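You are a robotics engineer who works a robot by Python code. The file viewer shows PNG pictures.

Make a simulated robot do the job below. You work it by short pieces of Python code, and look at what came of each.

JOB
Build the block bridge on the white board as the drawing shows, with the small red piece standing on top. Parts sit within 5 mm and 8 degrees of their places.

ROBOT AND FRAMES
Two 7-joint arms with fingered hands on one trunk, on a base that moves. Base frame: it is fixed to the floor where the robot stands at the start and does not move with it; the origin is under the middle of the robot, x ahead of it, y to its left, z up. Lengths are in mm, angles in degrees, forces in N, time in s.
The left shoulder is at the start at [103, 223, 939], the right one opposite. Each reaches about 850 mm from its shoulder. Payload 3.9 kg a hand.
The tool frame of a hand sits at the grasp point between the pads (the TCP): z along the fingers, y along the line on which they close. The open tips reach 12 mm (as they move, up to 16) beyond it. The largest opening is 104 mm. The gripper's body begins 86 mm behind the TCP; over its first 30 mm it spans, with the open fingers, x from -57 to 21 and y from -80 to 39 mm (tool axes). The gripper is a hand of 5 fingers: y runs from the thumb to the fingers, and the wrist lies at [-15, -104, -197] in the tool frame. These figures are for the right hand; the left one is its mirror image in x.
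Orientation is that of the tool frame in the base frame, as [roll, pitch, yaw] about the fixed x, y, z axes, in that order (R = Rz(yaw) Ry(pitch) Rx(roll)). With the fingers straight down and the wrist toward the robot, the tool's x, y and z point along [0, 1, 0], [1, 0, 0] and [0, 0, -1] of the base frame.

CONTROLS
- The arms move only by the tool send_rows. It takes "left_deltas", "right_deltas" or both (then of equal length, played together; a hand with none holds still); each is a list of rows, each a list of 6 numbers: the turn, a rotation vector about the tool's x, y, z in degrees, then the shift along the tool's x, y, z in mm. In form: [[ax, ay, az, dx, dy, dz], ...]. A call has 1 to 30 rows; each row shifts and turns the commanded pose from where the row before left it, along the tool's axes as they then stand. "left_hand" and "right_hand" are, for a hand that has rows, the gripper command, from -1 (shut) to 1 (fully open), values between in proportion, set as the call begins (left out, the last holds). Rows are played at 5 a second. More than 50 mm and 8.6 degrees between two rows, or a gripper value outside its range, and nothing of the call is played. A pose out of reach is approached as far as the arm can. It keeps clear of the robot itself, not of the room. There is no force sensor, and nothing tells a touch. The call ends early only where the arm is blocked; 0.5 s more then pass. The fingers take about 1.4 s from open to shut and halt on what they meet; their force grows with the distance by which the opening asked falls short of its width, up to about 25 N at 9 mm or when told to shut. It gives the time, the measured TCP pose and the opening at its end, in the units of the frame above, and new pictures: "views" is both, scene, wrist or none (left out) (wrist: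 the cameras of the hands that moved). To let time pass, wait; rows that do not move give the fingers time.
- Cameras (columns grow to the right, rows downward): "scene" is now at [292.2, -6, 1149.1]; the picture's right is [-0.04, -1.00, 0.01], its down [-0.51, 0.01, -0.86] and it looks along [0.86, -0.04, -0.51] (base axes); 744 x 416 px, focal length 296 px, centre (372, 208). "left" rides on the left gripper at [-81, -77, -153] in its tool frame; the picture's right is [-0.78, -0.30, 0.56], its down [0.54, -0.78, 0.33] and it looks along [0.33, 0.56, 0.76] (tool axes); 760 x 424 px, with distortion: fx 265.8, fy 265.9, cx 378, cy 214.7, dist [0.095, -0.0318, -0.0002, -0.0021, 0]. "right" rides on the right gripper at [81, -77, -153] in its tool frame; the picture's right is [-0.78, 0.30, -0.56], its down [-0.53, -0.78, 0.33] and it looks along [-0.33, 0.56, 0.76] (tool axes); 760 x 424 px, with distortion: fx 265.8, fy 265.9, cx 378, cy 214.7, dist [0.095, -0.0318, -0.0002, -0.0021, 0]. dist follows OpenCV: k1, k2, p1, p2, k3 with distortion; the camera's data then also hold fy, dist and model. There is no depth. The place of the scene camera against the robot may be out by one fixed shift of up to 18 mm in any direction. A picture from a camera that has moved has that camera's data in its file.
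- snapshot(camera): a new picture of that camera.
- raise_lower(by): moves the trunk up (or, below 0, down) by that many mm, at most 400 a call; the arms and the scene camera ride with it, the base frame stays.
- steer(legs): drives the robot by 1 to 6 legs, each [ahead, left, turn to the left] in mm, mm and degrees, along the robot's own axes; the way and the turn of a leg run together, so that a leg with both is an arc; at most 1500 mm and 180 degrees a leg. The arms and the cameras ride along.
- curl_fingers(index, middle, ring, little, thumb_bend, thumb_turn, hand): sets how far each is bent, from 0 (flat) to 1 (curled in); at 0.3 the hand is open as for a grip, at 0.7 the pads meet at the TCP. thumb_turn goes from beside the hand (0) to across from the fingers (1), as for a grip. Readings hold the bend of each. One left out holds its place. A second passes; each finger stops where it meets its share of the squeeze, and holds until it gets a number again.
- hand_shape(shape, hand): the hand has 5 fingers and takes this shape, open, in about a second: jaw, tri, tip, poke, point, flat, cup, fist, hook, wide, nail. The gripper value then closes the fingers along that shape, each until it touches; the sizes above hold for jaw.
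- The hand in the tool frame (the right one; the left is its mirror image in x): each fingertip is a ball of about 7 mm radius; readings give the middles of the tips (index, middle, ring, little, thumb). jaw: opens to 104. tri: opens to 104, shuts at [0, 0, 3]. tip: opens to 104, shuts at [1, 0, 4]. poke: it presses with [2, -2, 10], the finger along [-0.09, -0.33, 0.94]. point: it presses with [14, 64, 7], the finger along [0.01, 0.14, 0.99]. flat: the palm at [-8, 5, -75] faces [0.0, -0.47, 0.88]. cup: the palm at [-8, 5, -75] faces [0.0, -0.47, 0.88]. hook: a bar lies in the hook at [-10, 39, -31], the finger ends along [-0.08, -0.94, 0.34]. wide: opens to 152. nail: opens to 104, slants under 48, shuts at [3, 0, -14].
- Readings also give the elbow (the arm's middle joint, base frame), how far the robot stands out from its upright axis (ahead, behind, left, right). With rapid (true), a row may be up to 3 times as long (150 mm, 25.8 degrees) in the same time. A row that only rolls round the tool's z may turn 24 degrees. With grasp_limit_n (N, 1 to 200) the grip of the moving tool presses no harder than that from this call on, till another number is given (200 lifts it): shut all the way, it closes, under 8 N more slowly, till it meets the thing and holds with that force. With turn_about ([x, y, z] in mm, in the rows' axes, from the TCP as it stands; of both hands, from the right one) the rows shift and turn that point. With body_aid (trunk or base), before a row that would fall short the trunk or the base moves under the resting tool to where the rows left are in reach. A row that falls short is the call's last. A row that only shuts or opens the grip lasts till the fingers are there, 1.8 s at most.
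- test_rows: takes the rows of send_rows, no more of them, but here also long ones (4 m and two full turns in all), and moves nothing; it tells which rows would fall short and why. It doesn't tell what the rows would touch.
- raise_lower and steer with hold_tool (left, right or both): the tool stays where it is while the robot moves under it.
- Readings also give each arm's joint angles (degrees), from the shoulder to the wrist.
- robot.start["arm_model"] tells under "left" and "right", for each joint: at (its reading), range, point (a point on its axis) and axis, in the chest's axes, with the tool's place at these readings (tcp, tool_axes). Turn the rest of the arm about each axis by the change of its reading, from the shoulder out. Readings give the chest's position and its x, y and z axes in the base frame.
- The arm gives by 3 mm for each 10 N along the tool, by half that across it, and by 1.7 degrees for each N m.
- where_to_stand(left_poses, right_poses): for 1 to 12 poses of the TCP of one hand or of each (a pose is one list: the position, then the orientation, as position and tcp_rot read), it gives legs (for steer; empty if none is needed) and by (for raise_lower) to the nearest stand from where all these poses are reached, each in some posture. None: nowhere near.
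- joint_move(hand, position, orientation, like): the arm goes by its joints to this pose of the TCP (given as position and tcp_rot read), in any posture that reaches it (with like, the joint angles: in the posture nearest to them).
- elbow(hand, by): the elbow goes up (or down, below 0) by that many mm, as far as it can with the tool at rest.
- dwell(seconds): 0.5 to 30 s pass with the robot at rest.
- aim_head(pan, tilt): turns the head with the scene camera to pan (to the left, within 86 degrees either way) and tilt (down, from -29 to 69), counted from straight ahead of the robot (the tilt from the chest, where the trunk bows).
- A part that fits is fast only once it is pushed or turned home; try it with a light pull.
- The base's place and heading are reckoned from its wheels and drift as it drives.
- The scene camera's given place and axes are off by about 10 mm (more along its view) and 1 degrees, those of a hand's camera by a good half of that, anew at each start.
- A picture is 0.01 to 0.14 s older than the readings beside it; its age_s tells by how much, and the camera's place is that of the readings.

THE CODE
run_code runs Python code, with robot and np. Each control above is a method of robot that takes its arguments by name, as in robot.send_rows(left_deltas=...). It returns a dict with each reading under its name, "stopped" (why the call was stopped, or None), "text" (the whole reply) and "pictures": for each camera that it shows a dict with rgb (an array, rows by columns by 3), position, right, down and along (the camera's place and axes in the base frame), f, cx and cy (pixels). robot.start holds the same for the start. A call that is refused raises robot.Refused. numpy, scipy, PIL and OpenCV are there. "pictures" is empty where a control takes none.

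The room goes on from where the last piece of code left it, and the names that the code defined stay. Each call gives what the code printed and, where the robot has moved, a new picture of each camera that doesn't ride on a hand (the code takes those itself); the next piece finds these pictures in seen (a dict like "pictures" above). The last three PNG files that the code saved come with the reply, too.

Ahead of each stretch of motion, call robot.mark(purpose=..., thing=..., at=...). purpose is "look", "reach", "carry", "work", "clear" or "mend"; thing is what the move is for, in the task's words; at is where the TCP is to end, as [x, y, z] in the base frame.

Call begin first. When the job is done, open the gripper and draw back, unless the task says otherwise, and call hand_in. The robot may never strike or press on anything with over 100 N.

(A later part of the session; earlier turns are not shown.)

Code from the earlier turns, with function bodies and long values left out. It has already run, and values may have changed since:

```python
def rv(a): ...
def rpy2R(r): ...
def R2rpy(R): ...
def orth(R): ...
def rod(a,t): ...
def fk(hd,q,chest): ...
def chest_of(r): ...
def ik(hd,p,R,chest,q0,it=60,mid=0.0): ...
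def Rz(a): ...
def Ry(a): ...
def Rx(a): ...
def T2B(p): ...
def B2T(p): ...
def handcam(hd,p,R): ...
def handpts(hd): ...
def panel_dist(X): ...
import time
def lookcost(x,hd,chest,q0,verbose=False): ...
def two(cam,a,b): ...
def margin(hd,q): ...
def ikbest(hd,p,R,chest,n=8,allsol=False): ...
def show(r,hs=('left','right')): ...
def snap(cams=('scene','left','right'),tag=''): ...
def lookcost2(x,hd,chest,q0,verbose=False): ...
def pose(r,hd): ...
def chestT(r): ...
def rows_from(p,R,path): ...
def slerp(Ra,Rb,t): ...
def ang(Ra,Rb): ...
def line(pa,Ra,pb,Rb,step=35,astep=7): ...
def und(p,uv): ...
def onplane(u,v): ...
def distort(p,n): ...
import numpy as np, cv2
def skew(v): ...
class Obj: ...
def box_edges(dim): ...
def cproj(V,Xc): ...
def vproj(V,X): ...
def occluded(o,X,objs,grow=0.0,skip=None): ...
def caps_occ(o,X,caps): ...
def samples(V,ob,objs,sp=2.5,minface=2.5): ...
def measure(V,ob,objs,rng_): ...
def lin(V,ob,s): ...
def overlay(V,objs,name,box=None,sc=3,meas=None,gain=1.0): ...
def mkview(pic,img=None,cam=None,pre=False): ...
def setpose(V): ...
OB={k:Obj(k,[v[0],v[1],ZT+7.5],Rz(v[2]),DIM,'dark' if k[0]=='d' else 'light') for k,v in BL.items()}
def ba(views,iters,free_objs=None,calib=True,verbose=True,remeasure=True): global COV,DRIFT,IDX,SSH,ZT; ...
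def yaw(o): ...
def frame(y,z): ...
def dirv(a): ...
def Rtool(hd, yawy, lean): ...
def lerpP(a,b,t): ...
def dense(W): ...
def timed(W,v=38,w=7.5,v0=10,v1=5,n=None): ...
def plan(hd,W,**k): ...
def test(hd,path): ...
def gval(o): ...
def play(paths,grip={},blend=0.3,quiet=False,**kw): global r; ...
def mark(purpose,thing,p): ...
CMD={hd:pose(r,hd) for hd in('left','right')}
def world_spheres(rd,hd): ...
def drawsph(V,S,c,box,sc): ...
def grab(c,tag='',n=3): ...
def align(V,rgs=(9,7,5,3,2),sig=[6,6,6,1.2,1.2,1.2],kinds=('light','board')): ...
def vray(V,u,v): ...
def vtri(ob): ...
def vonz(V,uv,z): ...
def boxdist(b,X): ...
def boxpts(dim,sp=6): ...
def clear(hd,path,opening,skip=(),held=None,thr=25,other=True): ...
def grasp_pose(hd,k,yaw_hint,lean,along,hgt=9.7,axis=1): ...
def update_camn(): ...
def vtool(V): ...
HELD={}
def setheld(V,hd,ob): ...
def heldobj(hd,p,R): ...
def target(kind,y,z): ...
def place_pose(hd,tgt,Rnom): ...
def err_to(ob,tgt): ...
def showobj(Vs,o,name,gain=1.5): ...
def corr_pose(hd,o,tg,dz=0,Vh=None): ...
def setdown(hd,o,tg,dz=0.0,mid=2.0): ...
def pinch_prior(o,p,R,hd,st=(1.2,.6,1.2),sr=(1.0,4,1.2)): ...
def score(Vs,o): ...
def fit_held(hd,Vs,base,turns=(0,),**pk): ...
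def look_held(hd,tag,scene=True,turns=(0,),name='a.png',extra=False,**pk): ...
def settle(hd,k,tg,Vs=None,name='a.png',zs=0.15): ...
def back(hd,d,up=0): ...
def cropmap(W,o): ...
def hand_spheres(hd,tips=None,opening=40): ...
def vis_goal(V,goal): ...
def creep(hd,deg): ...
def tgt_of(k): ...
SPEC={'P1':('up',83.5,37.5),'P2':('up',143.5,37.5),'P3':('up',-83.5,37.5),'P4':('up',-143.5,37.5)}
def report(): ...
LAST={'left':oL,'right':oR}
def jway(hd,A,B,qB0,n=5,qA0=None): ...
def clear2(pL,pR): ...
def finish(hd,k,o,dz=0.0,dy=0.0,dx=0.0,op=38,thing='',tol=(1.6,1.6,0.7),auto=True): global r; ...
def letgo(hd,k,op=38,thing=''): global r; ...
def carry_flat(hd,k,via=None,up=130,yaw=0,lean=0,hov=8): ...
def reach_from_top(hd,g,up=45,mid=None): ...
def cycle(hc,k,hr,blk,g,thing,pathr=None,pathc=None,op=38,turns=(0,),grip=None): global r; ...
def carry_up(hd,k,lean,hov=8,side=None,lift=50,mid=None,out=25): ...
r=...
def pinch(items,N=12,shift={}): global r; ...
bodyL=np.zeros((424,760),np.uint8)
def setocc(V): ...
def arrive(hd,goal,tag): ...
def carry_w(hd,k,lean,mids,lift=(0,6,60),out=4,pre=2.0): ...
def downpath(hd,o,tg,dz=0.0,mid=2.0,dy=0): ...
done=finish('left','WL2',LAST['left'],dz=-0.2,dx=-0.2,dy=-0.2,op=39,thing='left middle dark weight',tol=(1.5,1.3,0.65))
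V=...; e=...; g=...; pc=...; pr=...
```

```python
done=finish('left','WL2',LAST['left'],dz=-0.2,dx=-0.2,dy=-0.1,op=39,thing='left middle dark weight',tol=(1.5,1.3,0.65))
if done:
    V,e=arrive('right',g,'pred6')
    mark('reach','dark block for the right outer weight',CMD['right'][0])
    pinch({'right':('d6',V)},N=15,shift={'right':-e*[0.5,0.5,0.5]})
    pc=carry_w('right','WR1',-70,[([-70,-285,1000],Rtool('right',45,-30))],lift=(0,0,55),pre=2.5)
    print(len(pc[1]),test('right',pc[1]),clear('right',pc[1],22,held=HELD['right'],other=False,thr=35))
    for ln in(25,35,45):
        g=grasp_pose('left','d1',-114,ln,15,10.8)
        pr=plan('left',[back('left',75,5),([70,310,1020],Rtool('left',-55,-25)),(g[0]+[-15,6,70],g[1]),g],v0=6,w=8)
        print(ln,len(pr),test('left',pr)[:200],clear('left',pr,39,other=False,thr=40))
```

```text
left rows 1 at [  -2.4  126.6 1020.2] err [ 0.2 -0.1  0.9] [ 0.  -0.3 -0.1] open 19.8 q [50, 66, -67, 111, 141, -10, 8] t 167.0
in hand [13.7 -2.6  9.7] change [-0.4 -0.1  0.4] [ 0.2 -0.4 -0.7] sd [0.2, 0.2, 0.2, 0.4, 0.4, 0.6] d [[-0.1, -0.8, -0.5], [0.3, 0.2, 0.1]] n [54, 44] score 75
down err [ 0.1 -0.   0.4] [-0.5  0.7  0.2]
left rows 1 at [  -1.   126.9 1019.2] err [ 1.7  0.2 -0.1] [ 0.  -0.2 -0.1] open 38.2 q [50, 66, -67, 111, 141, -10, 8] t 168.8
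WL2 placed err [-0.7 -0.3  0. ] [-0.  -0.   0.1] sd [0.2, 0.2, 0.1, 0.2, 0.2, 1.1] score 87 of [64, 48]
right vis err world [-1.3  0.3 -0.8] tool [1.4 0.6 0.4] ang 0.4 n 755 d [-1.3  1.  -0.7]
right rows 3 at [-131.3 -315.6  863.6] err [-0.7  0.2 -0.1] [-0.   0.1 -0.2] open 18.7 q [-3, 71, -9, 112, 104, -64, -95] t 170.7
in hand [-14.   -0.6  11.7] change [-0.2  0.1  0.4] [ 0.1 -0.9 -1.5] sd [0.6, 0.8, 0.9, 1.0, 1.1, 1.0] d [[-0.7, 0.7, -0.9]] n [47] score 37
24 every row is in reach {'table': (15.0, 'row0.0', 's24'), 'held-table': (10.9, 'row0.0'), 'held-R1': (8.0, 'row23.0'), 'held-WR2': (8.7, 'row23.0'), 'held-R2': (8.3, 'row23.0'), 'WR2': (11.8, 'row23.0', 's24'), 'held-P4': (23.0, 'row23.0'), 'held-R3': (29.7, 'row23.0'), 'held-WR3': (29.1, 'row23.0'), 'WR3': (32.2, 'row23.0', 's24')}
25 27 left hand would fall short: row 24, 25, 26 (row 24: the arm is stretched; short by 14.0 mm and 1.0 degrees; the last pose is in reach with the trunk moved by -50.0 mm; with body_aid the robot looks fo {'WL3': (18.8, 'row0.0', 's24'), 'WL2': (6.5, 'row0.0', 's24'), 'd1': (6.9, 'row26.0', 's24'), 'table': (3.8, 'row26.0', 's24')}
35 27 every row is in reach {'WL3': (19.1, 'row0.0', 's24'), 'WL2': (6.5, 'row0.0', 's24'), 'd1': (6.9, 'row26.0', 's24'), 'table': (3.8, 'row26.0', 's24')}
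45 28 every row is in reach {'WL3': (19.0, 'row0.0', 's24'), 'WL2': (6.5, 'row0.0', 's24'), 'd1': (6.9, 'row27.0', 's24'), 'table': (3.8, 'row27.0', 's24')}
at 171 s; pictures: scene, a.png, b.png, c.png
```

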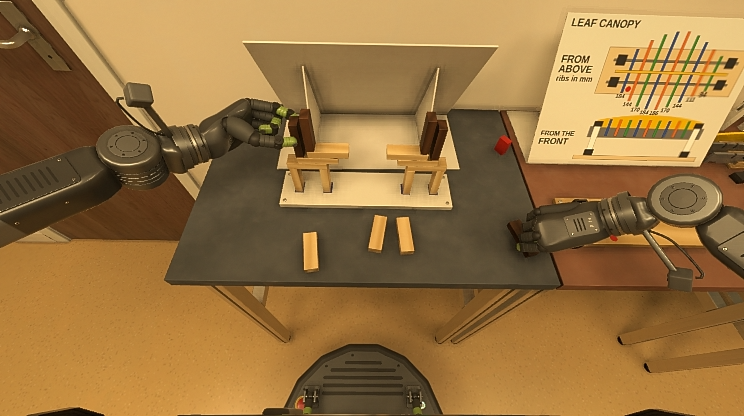

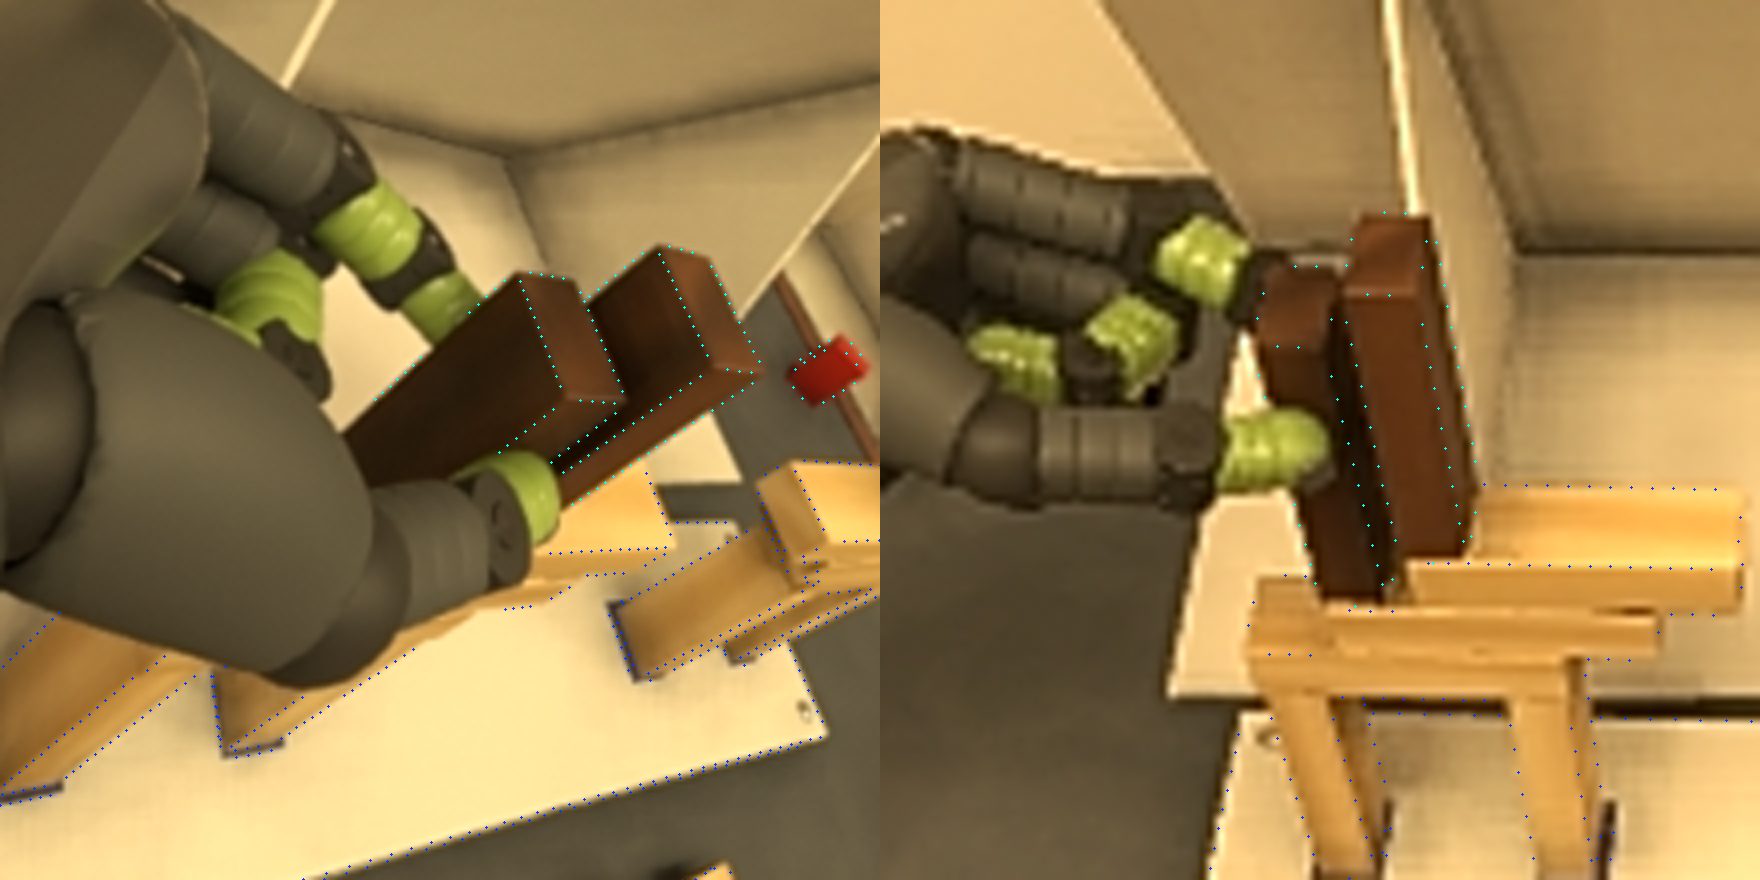

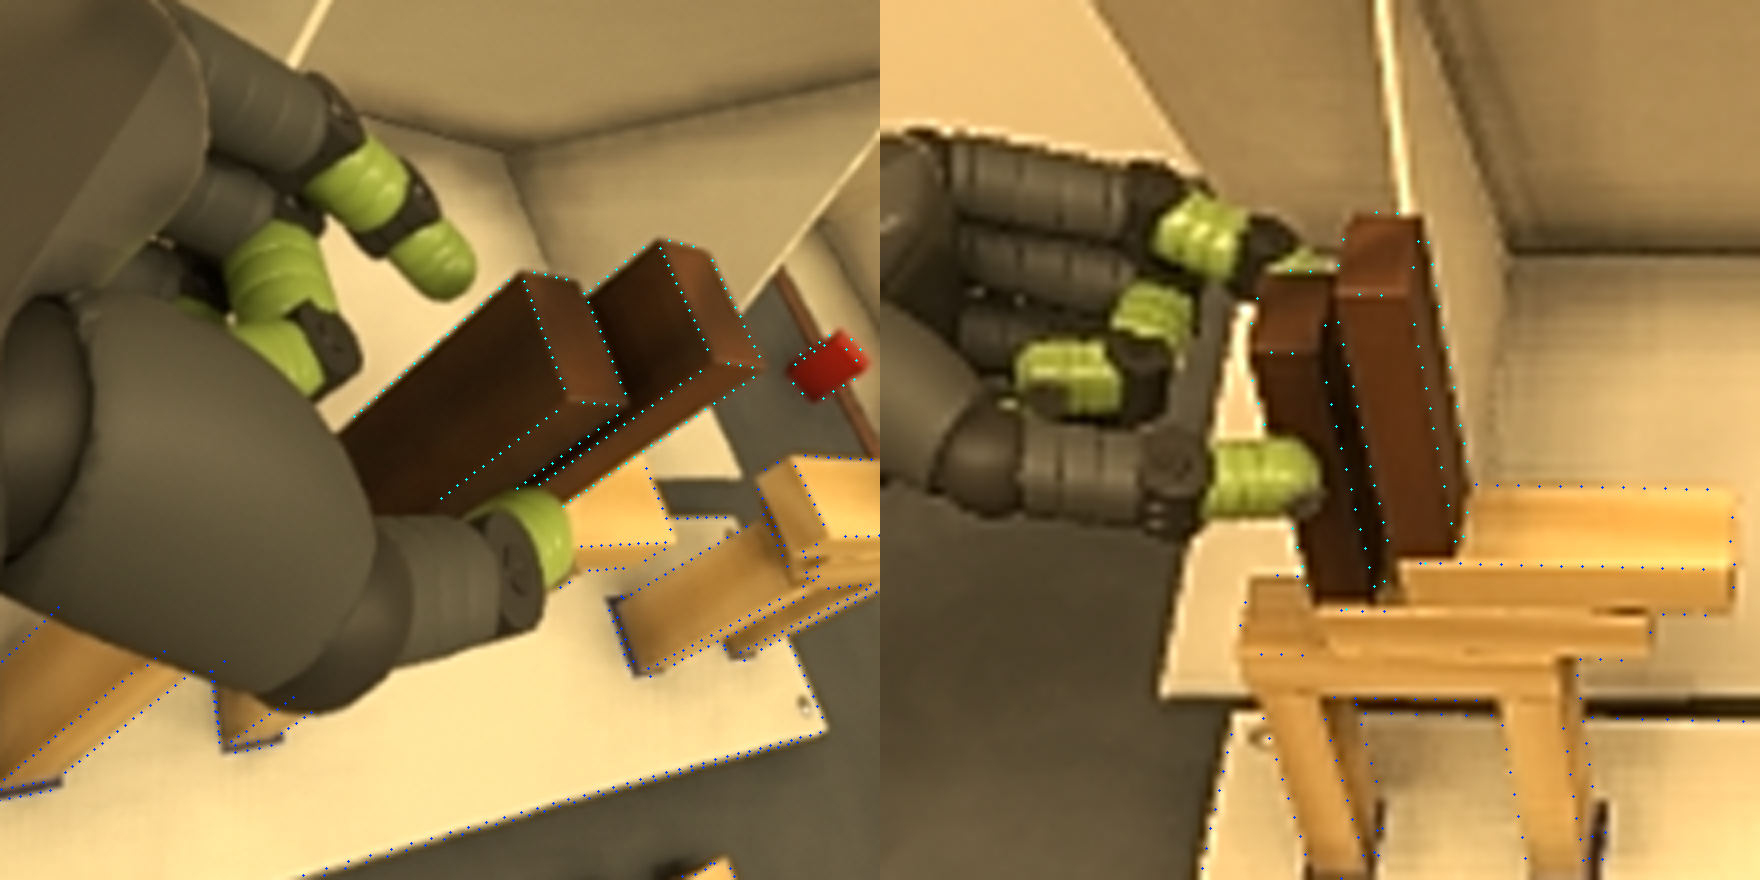

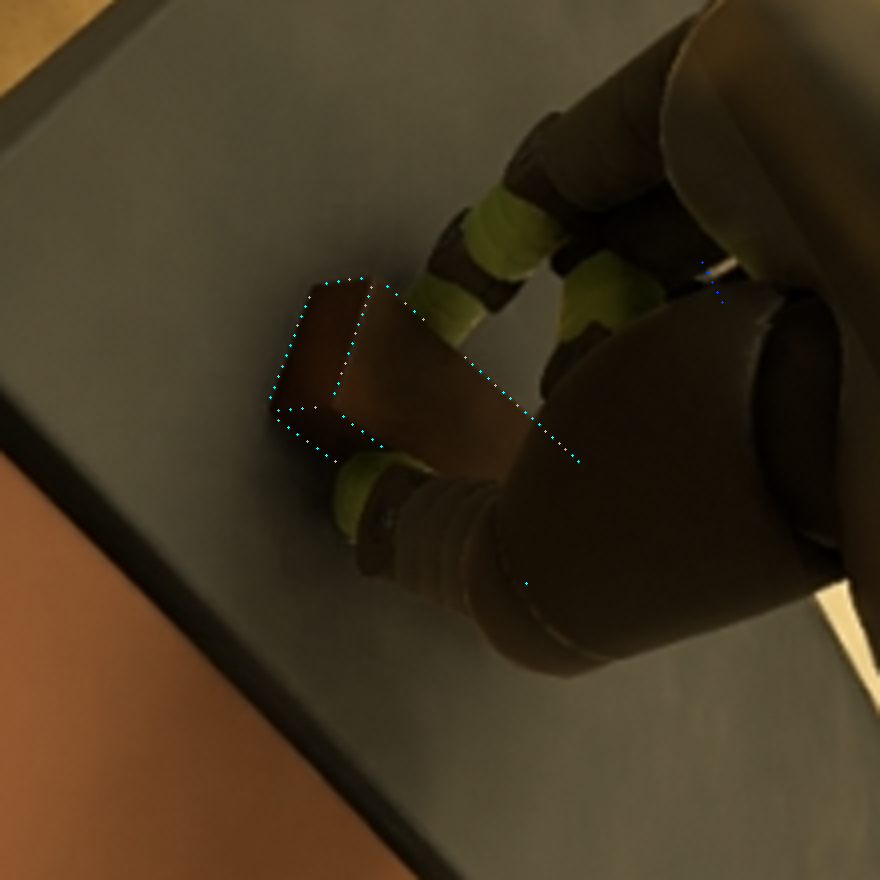

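```python
bodyR=np.maximum(bodyL[:,::-1],np.roll(np.roll(bodyL[:,::-1],-14,1),-5,0)); bodyR[-6:,:560]=0
_so=setocc
def setocc(V):
    _so(V)
    if V['cam']=='right': V['mask']=bodyR
g=grasp_pose('left','d1',-114,42,15,11.3)
pr=plan('left',[back('left',75,5),([70,310,1020],Rtool('left',-55,-25)),(g[0]+[-15,6,70],g[1]),g],v0=6,w=8)
ok=cycle('right','WR1','left','d1',g,'right outer dark weight',pathr=pr,pathc=pc,op=39,turns=(0,-2,2))
```

```text
right 24 every row is in reach {'table': (15.0, 'row0.0', 's24'), 'held-table': (10.9, 'row0.0'), 'held-R1': (8.0, 'row23.0'), 'held-R2': (8.3, 'row23.0'), 'held-WR2': (8.7, 'row23.0'), 'WR2': (11.8, 'row23.0', 's24'), 'held-P4': (23.0, 'row23.0')}
left 28 every row is in reach {'WL3': (18.9, 'row0.0', 's24'), 'WL2': (6.5, 'row0.0', 's24'), 'd1': (6.9, 'row27.0', 's24'), 'table': (4.3, 'row27.0', 's24')}
hands (411, 1)
right rows 24 at [  -1.7 -155.1 1013.4] err [-0.3  0.7 -0.4] [-0.1 -0.2  0.1] open 18.7 q [24, 57, -28, 112, 93, -32, 46] t 177.5
left rows 28 at [157.  308.8 863.4] err [-0.9  1.4  0.5] [0.  0.1 0. ] open 38.2 q [63, 33, -45, 30, 109, -80, -148] t 177.5
left vis err world [ 1.2  1.7 -0.2] tool [ 0.1 -2.1  0.3] ang 0.3 n 168 d [ 1.2 -0.   0.6]
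in hand [-12.6  -1.5  11.5] change [ 1.  -0.8 -0.8] [0.6 0.1 1. ] sd [0.2, 0.2, 0.3, 0.4, 0.4, 0.8] d [[0.4, 0.9, 0.6], [0.5, 0.3, -0.2]] n [57, 48] score 81
err [ 0.1 -4.2  8.2] [-0.2  0.8  0.3]
at 177 s; pictures: scene, c.png
```

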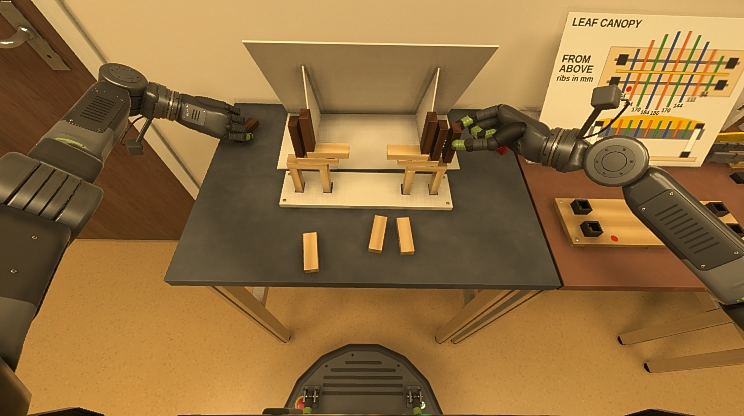

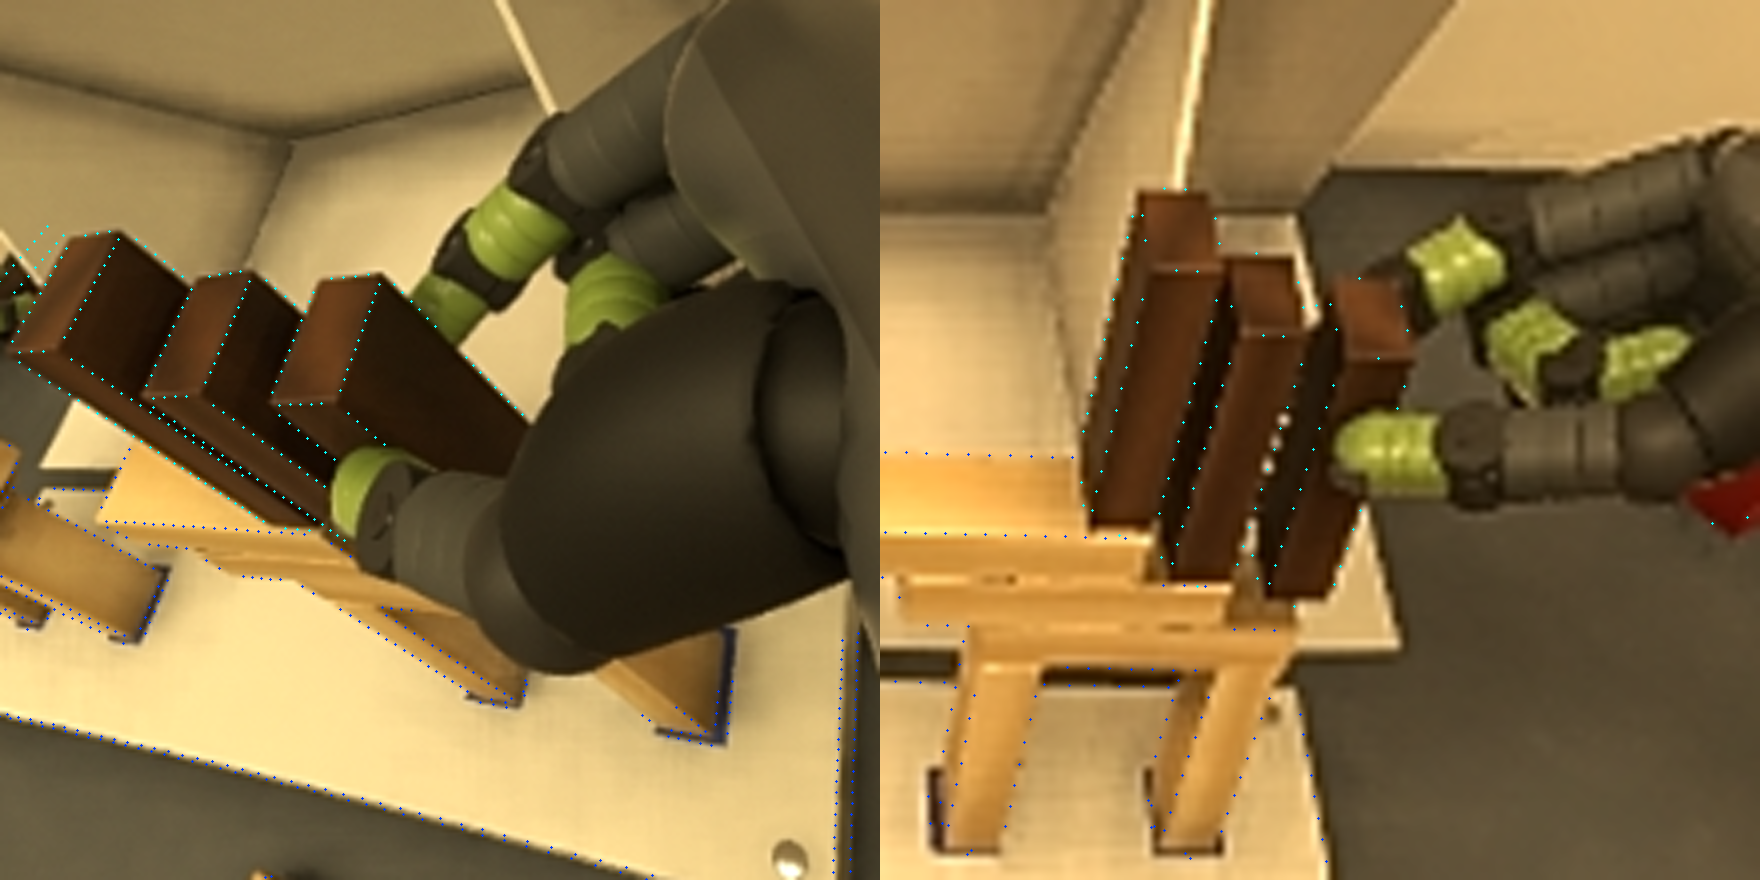

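```python
import inspect
mark('carry','dark weight on the right first step',place_pose('right',target(*SPEC['WR1']),CMD['right'][1])[0])
ok=finish('right','WR1',LAST['right'],dz=-0.2,dx=-0.3,dy=-0.2,op=39,thing='dark weight on the right first step',tol=(1.5,1.3,0.65)); print(ok)
```

```text
right rows 5 at [  -2.3 -152.3 1003.9] err [-0.1 -0.5 -1.4] [ 0.   0.2 -0.1] open 18.7 q [23, 56, -28, 112, 91, -30, 45] t 178.9
in hand [-12.6  -1.5  11.5] change [-0. -0.  0.] [ 0.2 -0.   0. ] sd [0.2, 0.2, 0.3, 0.4, 0.3, 0.6] d [[0.7, 0.8, -0.1], [0.5, 0.3, -0.1]] n [57, 40] score 77
down err [0.1 0.1 0.5] [ 0.2  0.5 -0. ]
False
at 179 s; pictures: scene, a.png
```

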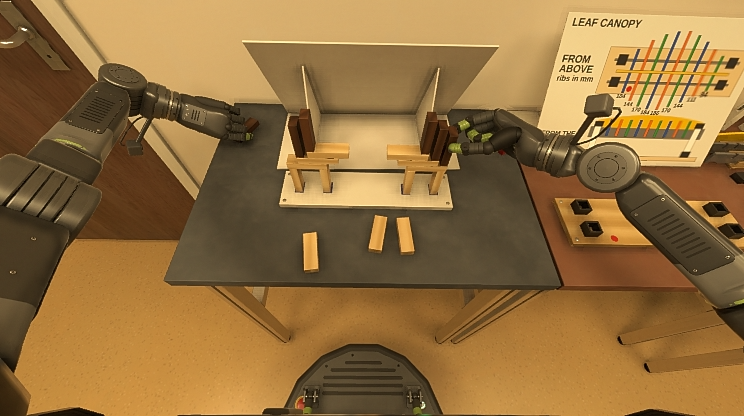

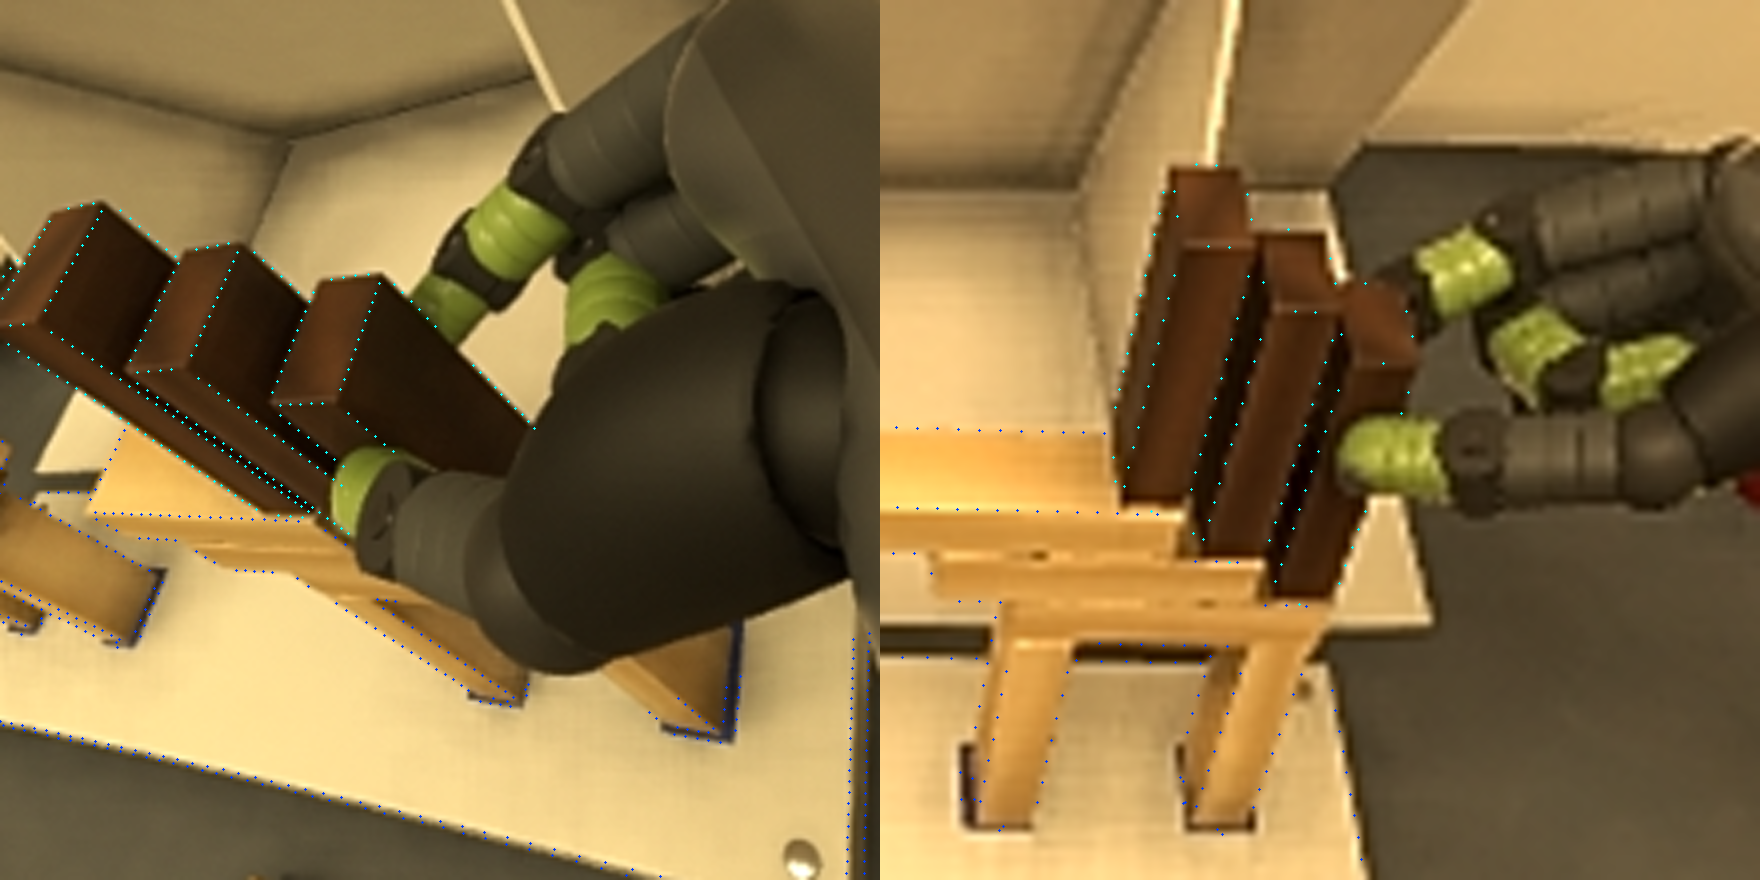

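```python
r=play({'right':[(CMD['right'][0]+[0,0,-0.5],CMD['right'][1])]},blend=0); time.sleep(0.4)
letgo('right','WR1',39,'dark weight on the right first step'); report()
```

```text
right rows 1 at [  -2.3 -152.3 1003.8] err [-0.1 -0.5 -1. ] [ 0.   0.2 -0.1] open 18.7 q [23, 56, -28, 112, 91, -30, 45] t 179.3
right rows 1 at [  -2.3 -152.3 1003.7] err [-0.1 -0.5 -1.1] [ 0.   0.2 -0.1] open 37.7 q [23, 56, -28, 112, 92, -30, 45] t 181.0
WR1 placed err [-0.6 -0.2  0. ] [0.  0.  0.2] sd [0.2, 0.2, 0.1, 0.2, 0.2, 0.9] score 93 of [78, 43]
P1 [-0.4  1.4  0.1] [ 0.2  0.  -1. ] | P2 [-0.  -0.7  0.2] [-0.1 -0.1 -0.5] | P3 [-0.7 -1.3 -0. ] [0.  0.  0.2] | P4 [-0.3  1.2 -0. ] [ 0.1  0.  -0.3] | L1 [-1.6  0.7 -0. ] [ 0.  -0.2  0. ] | L2 [-1.2 -0.6 -0. ] [ 0.  -0.1  0.3] | L3 [-0.1 -0.9 -0. ] [ 0.1 -0.1  0.2] | WL2 [-0.7 -0.3  0. ] [-0.  -0.   0.1] | WL3 [-0.3 -0.6 -0.1] [ 0.  -0.   0.1] | R1 [-0.5 -0.4  0. ] [ 0.  -0.1  0.2] | R2 [-1.  -0.6 -0. ] [-0.  -0.1  0.6] | R3 [-0.5  0.7 -0. ] [ 0.  -0.1 -0.3] | WR1 [-0.6 -0.2  0. ] [0.  0.  0.2] | WR2 [-1.  -0.2  0.1] [ 0.  -0.   0.5] | WR3 [0.3 0.2 0. ] [ 0.   0.  -0.6] |
at 181 s; pictures: scene, b.png
```

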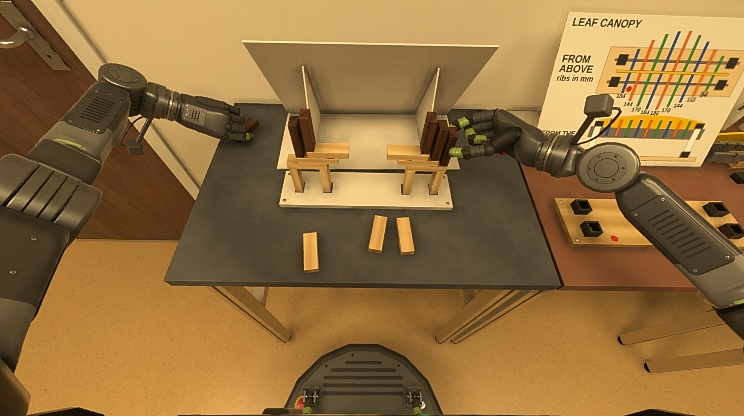

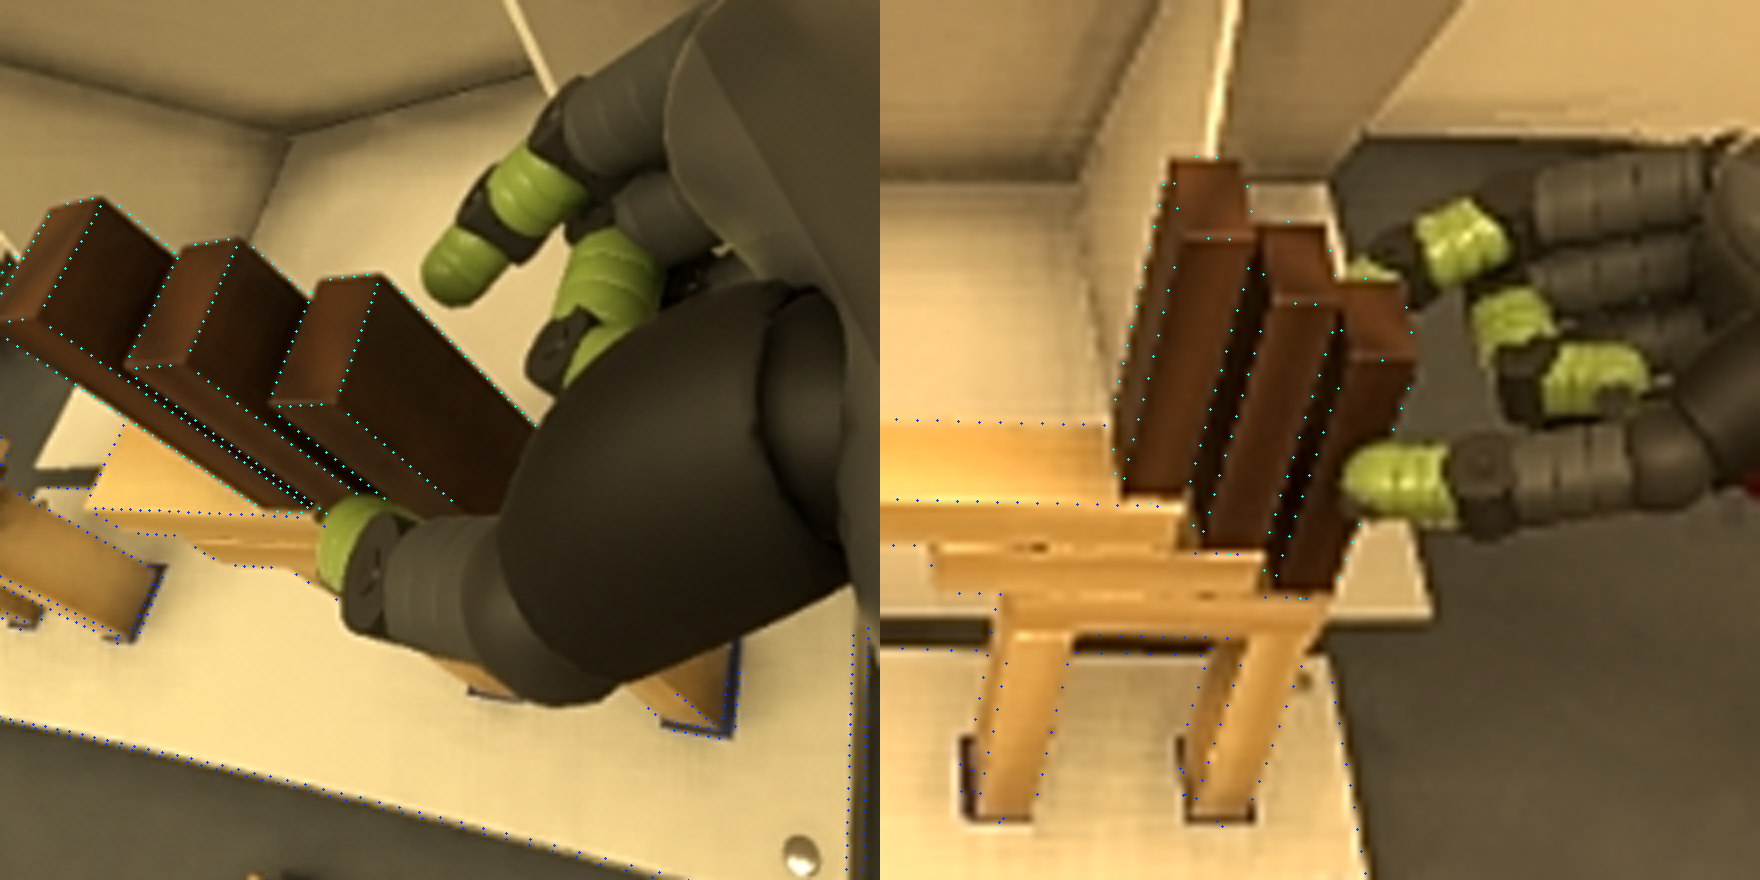

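```python
V,e=arrive('left',g,'pred1')
mark('reach','last dark weight',g[0])
pinch({'left':('d1',V)},N=15,shift={'left':-e*[0.7,0.7,0.5]})
print(HELD['left'][0], CMD['left'][0], CMD['right'][0])
print({k:(o.p.round(1).tolist(), o.kind) for k,o in OB.items()})
```

```text
left vis err world [1.2 2.1 0.2] tool [ 0.4 -2.4  0. ] ang 0.3 n 178 d [ 0.4 -0.4  0.9]
left rows 3 at [157.8 306.7 862.2] err [ 1.1  0.3 -0.7] [ 0.2 -0.2  0.1] open 19.5 q [62, 33, -45, 32, 109, -79, -147] t 182.0
in hand [ 8.8 -0.3 16.6] change [ 0.3 -0.6  0.4] [ 0.1 -0.9  0. ] sd [1.1, 1.1, 0.6, 1.3, 1.1, 1.4] d [[0.8, -0.6, 1.2]] n [20] score 13
[ 8.8 -0.3 16.6] [156.7 306.4 862.9] [  -2.1 -151.8 1004.8]
{'E': ([-152.3, 101.5, 856.6], 'light'), 'G': ([-110.9, -25.5, 856.6], 'light'), 'H': ([-113.8, -78.3, 856.7], 'light'), 'board': ([-2.8, -1.9, 855.2], 'board'), 'red': ([130.3, -328.3, 869.2], 'red'), 'panel': ([177.0, -5.0, 982.0], 'occ'), 'P1': ([-3.4, 83.0, 898.7], 'light'), 'P2': ([-3.1, 140.9, 898.8], 'light'), 'P3': ([-3.4, -86.6, 898.7], 'light'), 'L1': ([-4.6, 112.4, 943.6], 'light'), 'P4': ([-2.8, -144.2, 898.7], 'light'), 'L2': ([-4.1, 91.0, 958.6], 'light'), 'R1': ([-3.1, -115.7, 943.7], 'light'), 'L3': ([-3.1, 70.8, 973.6], 'light'), 'R2': ([-3.6, -95.9, 958.7], 'light'), 'WL3': ([-3.3, 101.1, 1018.6], 'dark'), 'R3': ([-3.1, -74.6, 973.7], 'light'), 'WR3': ([-2.3, -105.1, 1018.7], 'dark'), 'WR2': ([-3.5, -125.5, 1003.8], 'dark'), 'WL2': ([-3.7, 121.4, 1003.6], 'dark'), 'WR1': ([-3.1, -145.6, 988.8], 'dark')}
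at 182 s; pictures: scene, c.png
```

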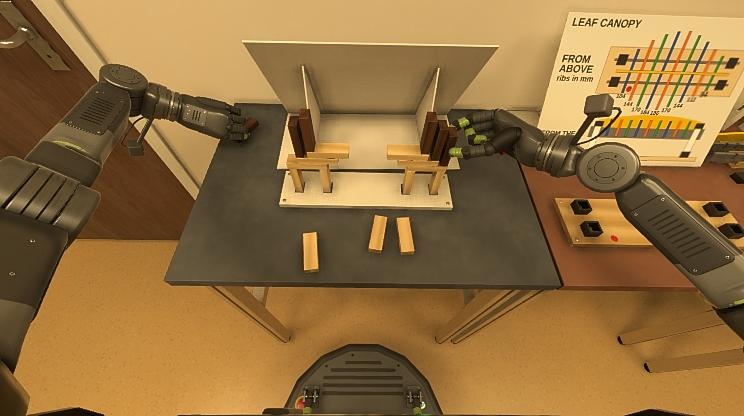

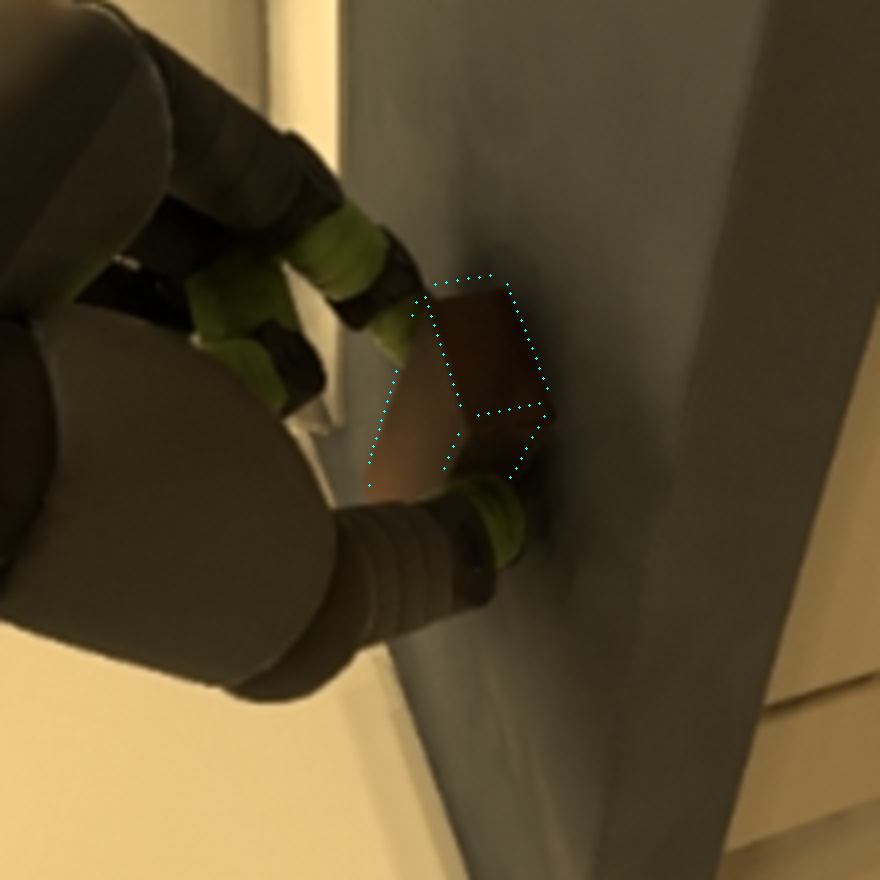

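```python
H0=HELD['left']
V=grab('left','gripd1b'); V['objs']=[o for kk,o in OB.items()]; oc=heldobj('left',*vtool(V)); oc.kind='occ'; oc.dim=oc.dim+3; V['objs'].append(oc)
align(V,(4,3,2),sig=[1.5,1.5,1.5,.3,.3,.3]); V['objs'].pop()
res=[]
for off in [(0,0,0),(0,-2,0),(0,-3,0),(0,-1.5,1.5),(2,-2,0),(-2,-2,0),(0,2,0)]:
    base=(H0[0]+np.array(off),*H0[1:])
    o=fit_held('left',[V],base,(0,),st=(2,2,1.5),sr=(2,3,3)); res.append((score([V],o),HELD['left'],o))
res.sort(key=lambda a:-a[0]); HELD['left']=res[0][1]; V['objs']=[x for x in V['objs'] if x.name!='d1']+[res[0][2]]; showobj([V],res[0][2],'c.png',2.5); print(HELD['left'][0], res[0][2].p, res[0][2].R.round(3))
```

```text
in hand [ 9.8 -1.9 17. ] change [ 1.  -1.7  0.4] [-0.5  1.   1.1] sd [1.2, 1.5, 0.8, 1.8, 1.5, 2.0] d [[0.8, -0.6, 1.2]] n [25] score 22
in hand [ 9.6 -2.5 16.4] change [ 0.8 -0.2 -0.1] [-0.5  1.2  0.7] sd [1.1, 1.5, 0.9, 1.8, 1.5, 2.0] d [[0.8, -0.6, 1.2]] n [25] score 23
in hand [ 9.5 -2.8 16.1] change [ 0.7  0.5 -0.4] [-0.4  1.2  0.5] sd [1.1, 1.5, 0.9, 1.8, 1.5, 2.0] d [[0.8, -0.5, 1.2]] n [24] score 22
in hand [10.1 -1.7 17.6] change [ 1.4  0.1 -0.5] [-0.5  1.2  0.8] sd [1.1, 1.5, 0.9, 1.8, 1.5, 2.0] d [[0.8, -0.5, 1.2]] n [25] score 23
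in hand [ 9.9 -2.5 16.7] change [-0.9 -0.2  0.1] [-0.2  1.3  0.4] sd [1.1, 1.5, 0.9, 1.8, 1.5, 2.0] d [[0.8, -0.5, 1.2]] n [26] score 23
in hand [ 9.2 -2.5 16. ] change [ 2.4 -0.3 -0.5] [-0.7  0.9  1.1] sd [1.2, 1.4, 0.8, 1.8, 1.5, 2.0] d [[0.8, -0.6, 1.2]] n [25] score 23
in hand [ 8.5  1.  17.1] change [-0.3 -0.7  0.5] [ 0.2 -0.9  0.1] sd [1.6, 1.7, 0.9, 1.9, 1.7, 2.2] d [[0.8, -0.6, 1.2]] n [16] score 11
[ 9.9 -2.5 16.7] [175.9 301.4 857.3] [[ 0.9  0.4 -0. ]
 [-0.4  0.9 -0. ]
 [ 0.   0.   1. ]]
at 182 s; pictures: c.png
```

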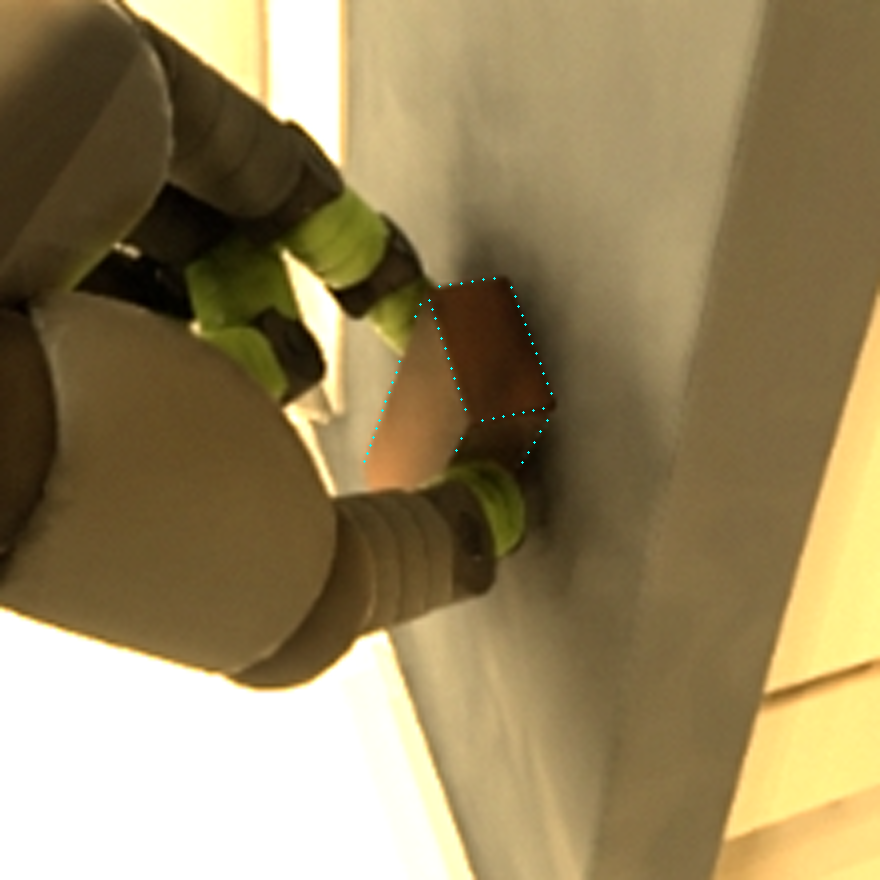

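```python
Hsave=HELD['left']
pp,pc=carry_w('left','WL1',-48,[(np.array([70,310,1020.]),Rtool('left',-55,-10))],pre=2)
print(len(pc),test('left',pc),clear('left',pc,22,held=HELD['left'],other=False)); print(pp[0], ang(pp[1],Rtool('left',0,-48)))
gH=grasp_pose('right','H',95,0,0,10.7); print(gH[0])
b=back('right',45)
W=[b,(np.array([-75,-205,1010.]),Rtool('right',35,-40)),(np.array([-120,-110,965.]),Rtool('right',80,-8)),(gH[0]+[0,0,45],gH[1]),gH]
pr=plan('right',W,v0=6,w=8); print(len(pr),test('right',pr),clear('right',pr,38,other=False)); print(clear2(pc,pr))
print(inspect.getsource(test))
```

```text
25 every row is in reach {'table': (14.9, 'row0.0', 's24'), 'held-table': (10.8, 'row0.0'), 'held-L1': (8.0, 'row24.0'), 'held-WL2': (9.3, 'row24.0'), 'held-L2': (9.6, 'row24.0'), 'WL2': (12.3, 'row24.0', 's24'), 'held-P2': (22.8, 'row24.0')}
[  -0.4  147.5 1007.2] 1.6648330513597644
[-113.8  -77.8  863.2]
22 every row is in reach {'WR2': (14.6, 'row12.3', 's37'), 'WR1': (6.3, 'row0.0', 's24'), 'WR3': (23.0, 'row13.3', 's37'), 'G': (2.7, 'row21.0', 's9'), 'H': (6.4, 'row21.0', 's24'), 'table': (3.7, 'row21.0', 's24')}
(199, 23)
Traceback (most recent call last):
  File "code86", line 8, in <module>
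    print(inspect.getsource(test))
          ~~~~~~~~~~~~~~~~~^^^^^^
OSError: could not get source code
at 182 s; pictures: scene
```

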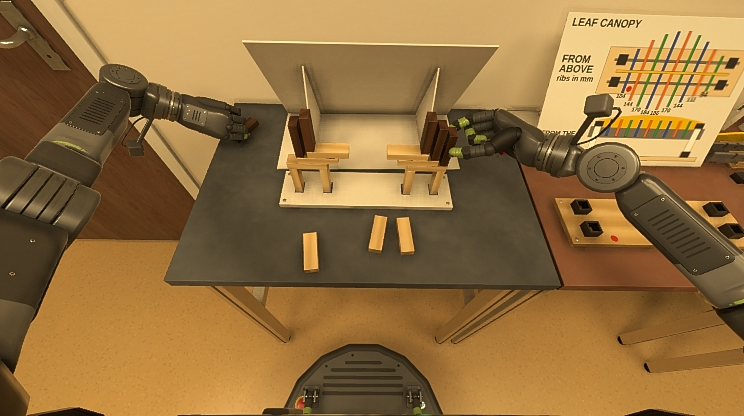

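```python
gG=grasp_pose('right','G',81,0,0,10.7); print(gG[0])
for nm,gg in [('H',gH),('G',gG)]:
    W=[b,(np.array([-100,-205,1005.]),Rtool('right',35,-40)),(np.array([-145,-115,955.]),Rtool('right',72,-10)),(gg[0]+[-4,0,45],gg[1]),gg]
    pr=plan('right',W,v0=6,w=8); print(nm,len(pr),test('right',pr),clear('right',pr,38,other=False)); print(clear2(pc,pr))
S=hand_spheres('right',None,38); print(len(S)); print(S[[9,24,37]])
```

```text
[-110.8  -25.   863.2]
H 22 every row is in reach {'WR2': (18.3, 'row0.0', 's24'), 'WR1': (6.3, 'row0.0', 's24'), 'G': (2.7, 'row21.0', 's9'), 'H': (6.4, 'row21.0', 's24'), 'table': (3.7, 'row21.0', 's24')}
(199, 23)
G 21 every row is in reach {'WR2': (18.5, 'row0.0', 's24'), 'WR1': (6.3, 'row0.0', 's24'), 'H': (1.9, 'row20.0', 's22'), 'G': (6.4, 'row19.7', 's24'), 'table': (3.7, 'row20.0', 's24')}
(159, 23)
59
[[  0.7  31.2  -6.2   8.2]
 [  0.  -27.7   3.3   8.3]
 [-44.   20.  -78.   13. ]]
at 182 s; pictures: scene
```

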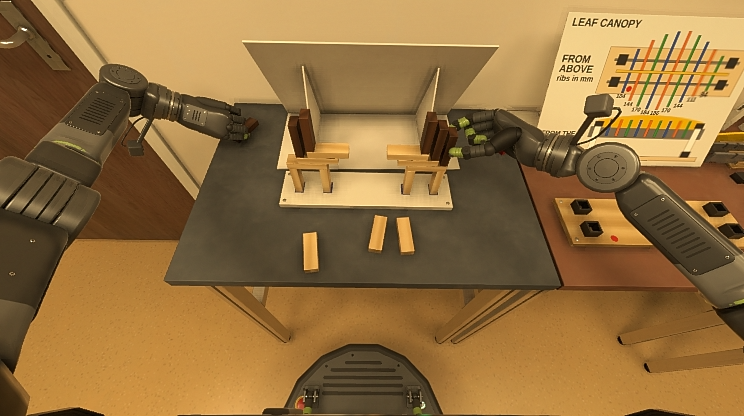

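```python
gH2=(gH[0]+[0,-1.6,0],gH[1])
W=[b,(np.array([-100,-205,1005.]),Rtool('right',35,-40)),(np.array([-145,-122,955.]),Rtool('right',76,-10)),(gH2[0]+[-3,0,45],gH2[1]),gH2]
pr=plan('right',W,v0=6,w=8)
ok=cycle('left','WL1','right','H',gH2,'last dark weight to the left first step',pathr=pr,pathc=(pp,pc),op=38,turns=(0,-3,3)); print(ok)
```

```text
left 25 every row is in reach {'table': (14.9, 'row0.0', 's24'), 'held-table': (10.8, 'row0.0'), 'held-L1': (8.0, 'row24.0'), 'held-WL2': (9.3, 'row24.0'), 'held-L2': (9.6, 'row24.0'), 'WL2': (12.3, 'row24.0', 's24'), 'held-P2': (22.8, 'row24.0')}
right 22 every row is in reach {'WR2': (18.3, 'row0.0', 's24'), 'WR1': (6.3, 'row0.0', 's24'), 'G': (4.1, 'row21.0', 's9'), 'H': (5.4, 'row20.3', 's11'), 'table': (3.7, 'row21.0', 's24')}
hands (200, 23)
left rows 25 at [   0.4  152.4 1016. ] err [0.9 0.9 0.8] [-0.2 -0.1 -0.3] open 18.2 q [60, 66, -63, 116, 74, -37, 65] t 187.5
right rows 22 at [-113.5  -78.5  863.3] err [0.4 0.9 0.1] [-0.   0.1  0.2] open 37.5 q [40, 38, -51, 111, 78, -76, -40] t 187.5
right vis err world [ 0.2  0.8 -0.4] tool [-0.2  0.8  0.4] ang 0.3 n 900 d [-0.1  1.5  0.2]
in hand [ 7.  -2.1 16. ] change [-2.4  0.4 -1. ] [ 0.1 -0.5 -1.9] sd [0.3, 0.2, 0.4, 0.3, 0.4, 0.7] d [[-0.5, -0.2, -0.7], [0.3, 0.3, -0.3]] n [53, 52] score 71
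err [ 2.4  4.2 10. ] [-0.5  1.6  1.1]
True
at 188 s; pictures: scene, c.png
```

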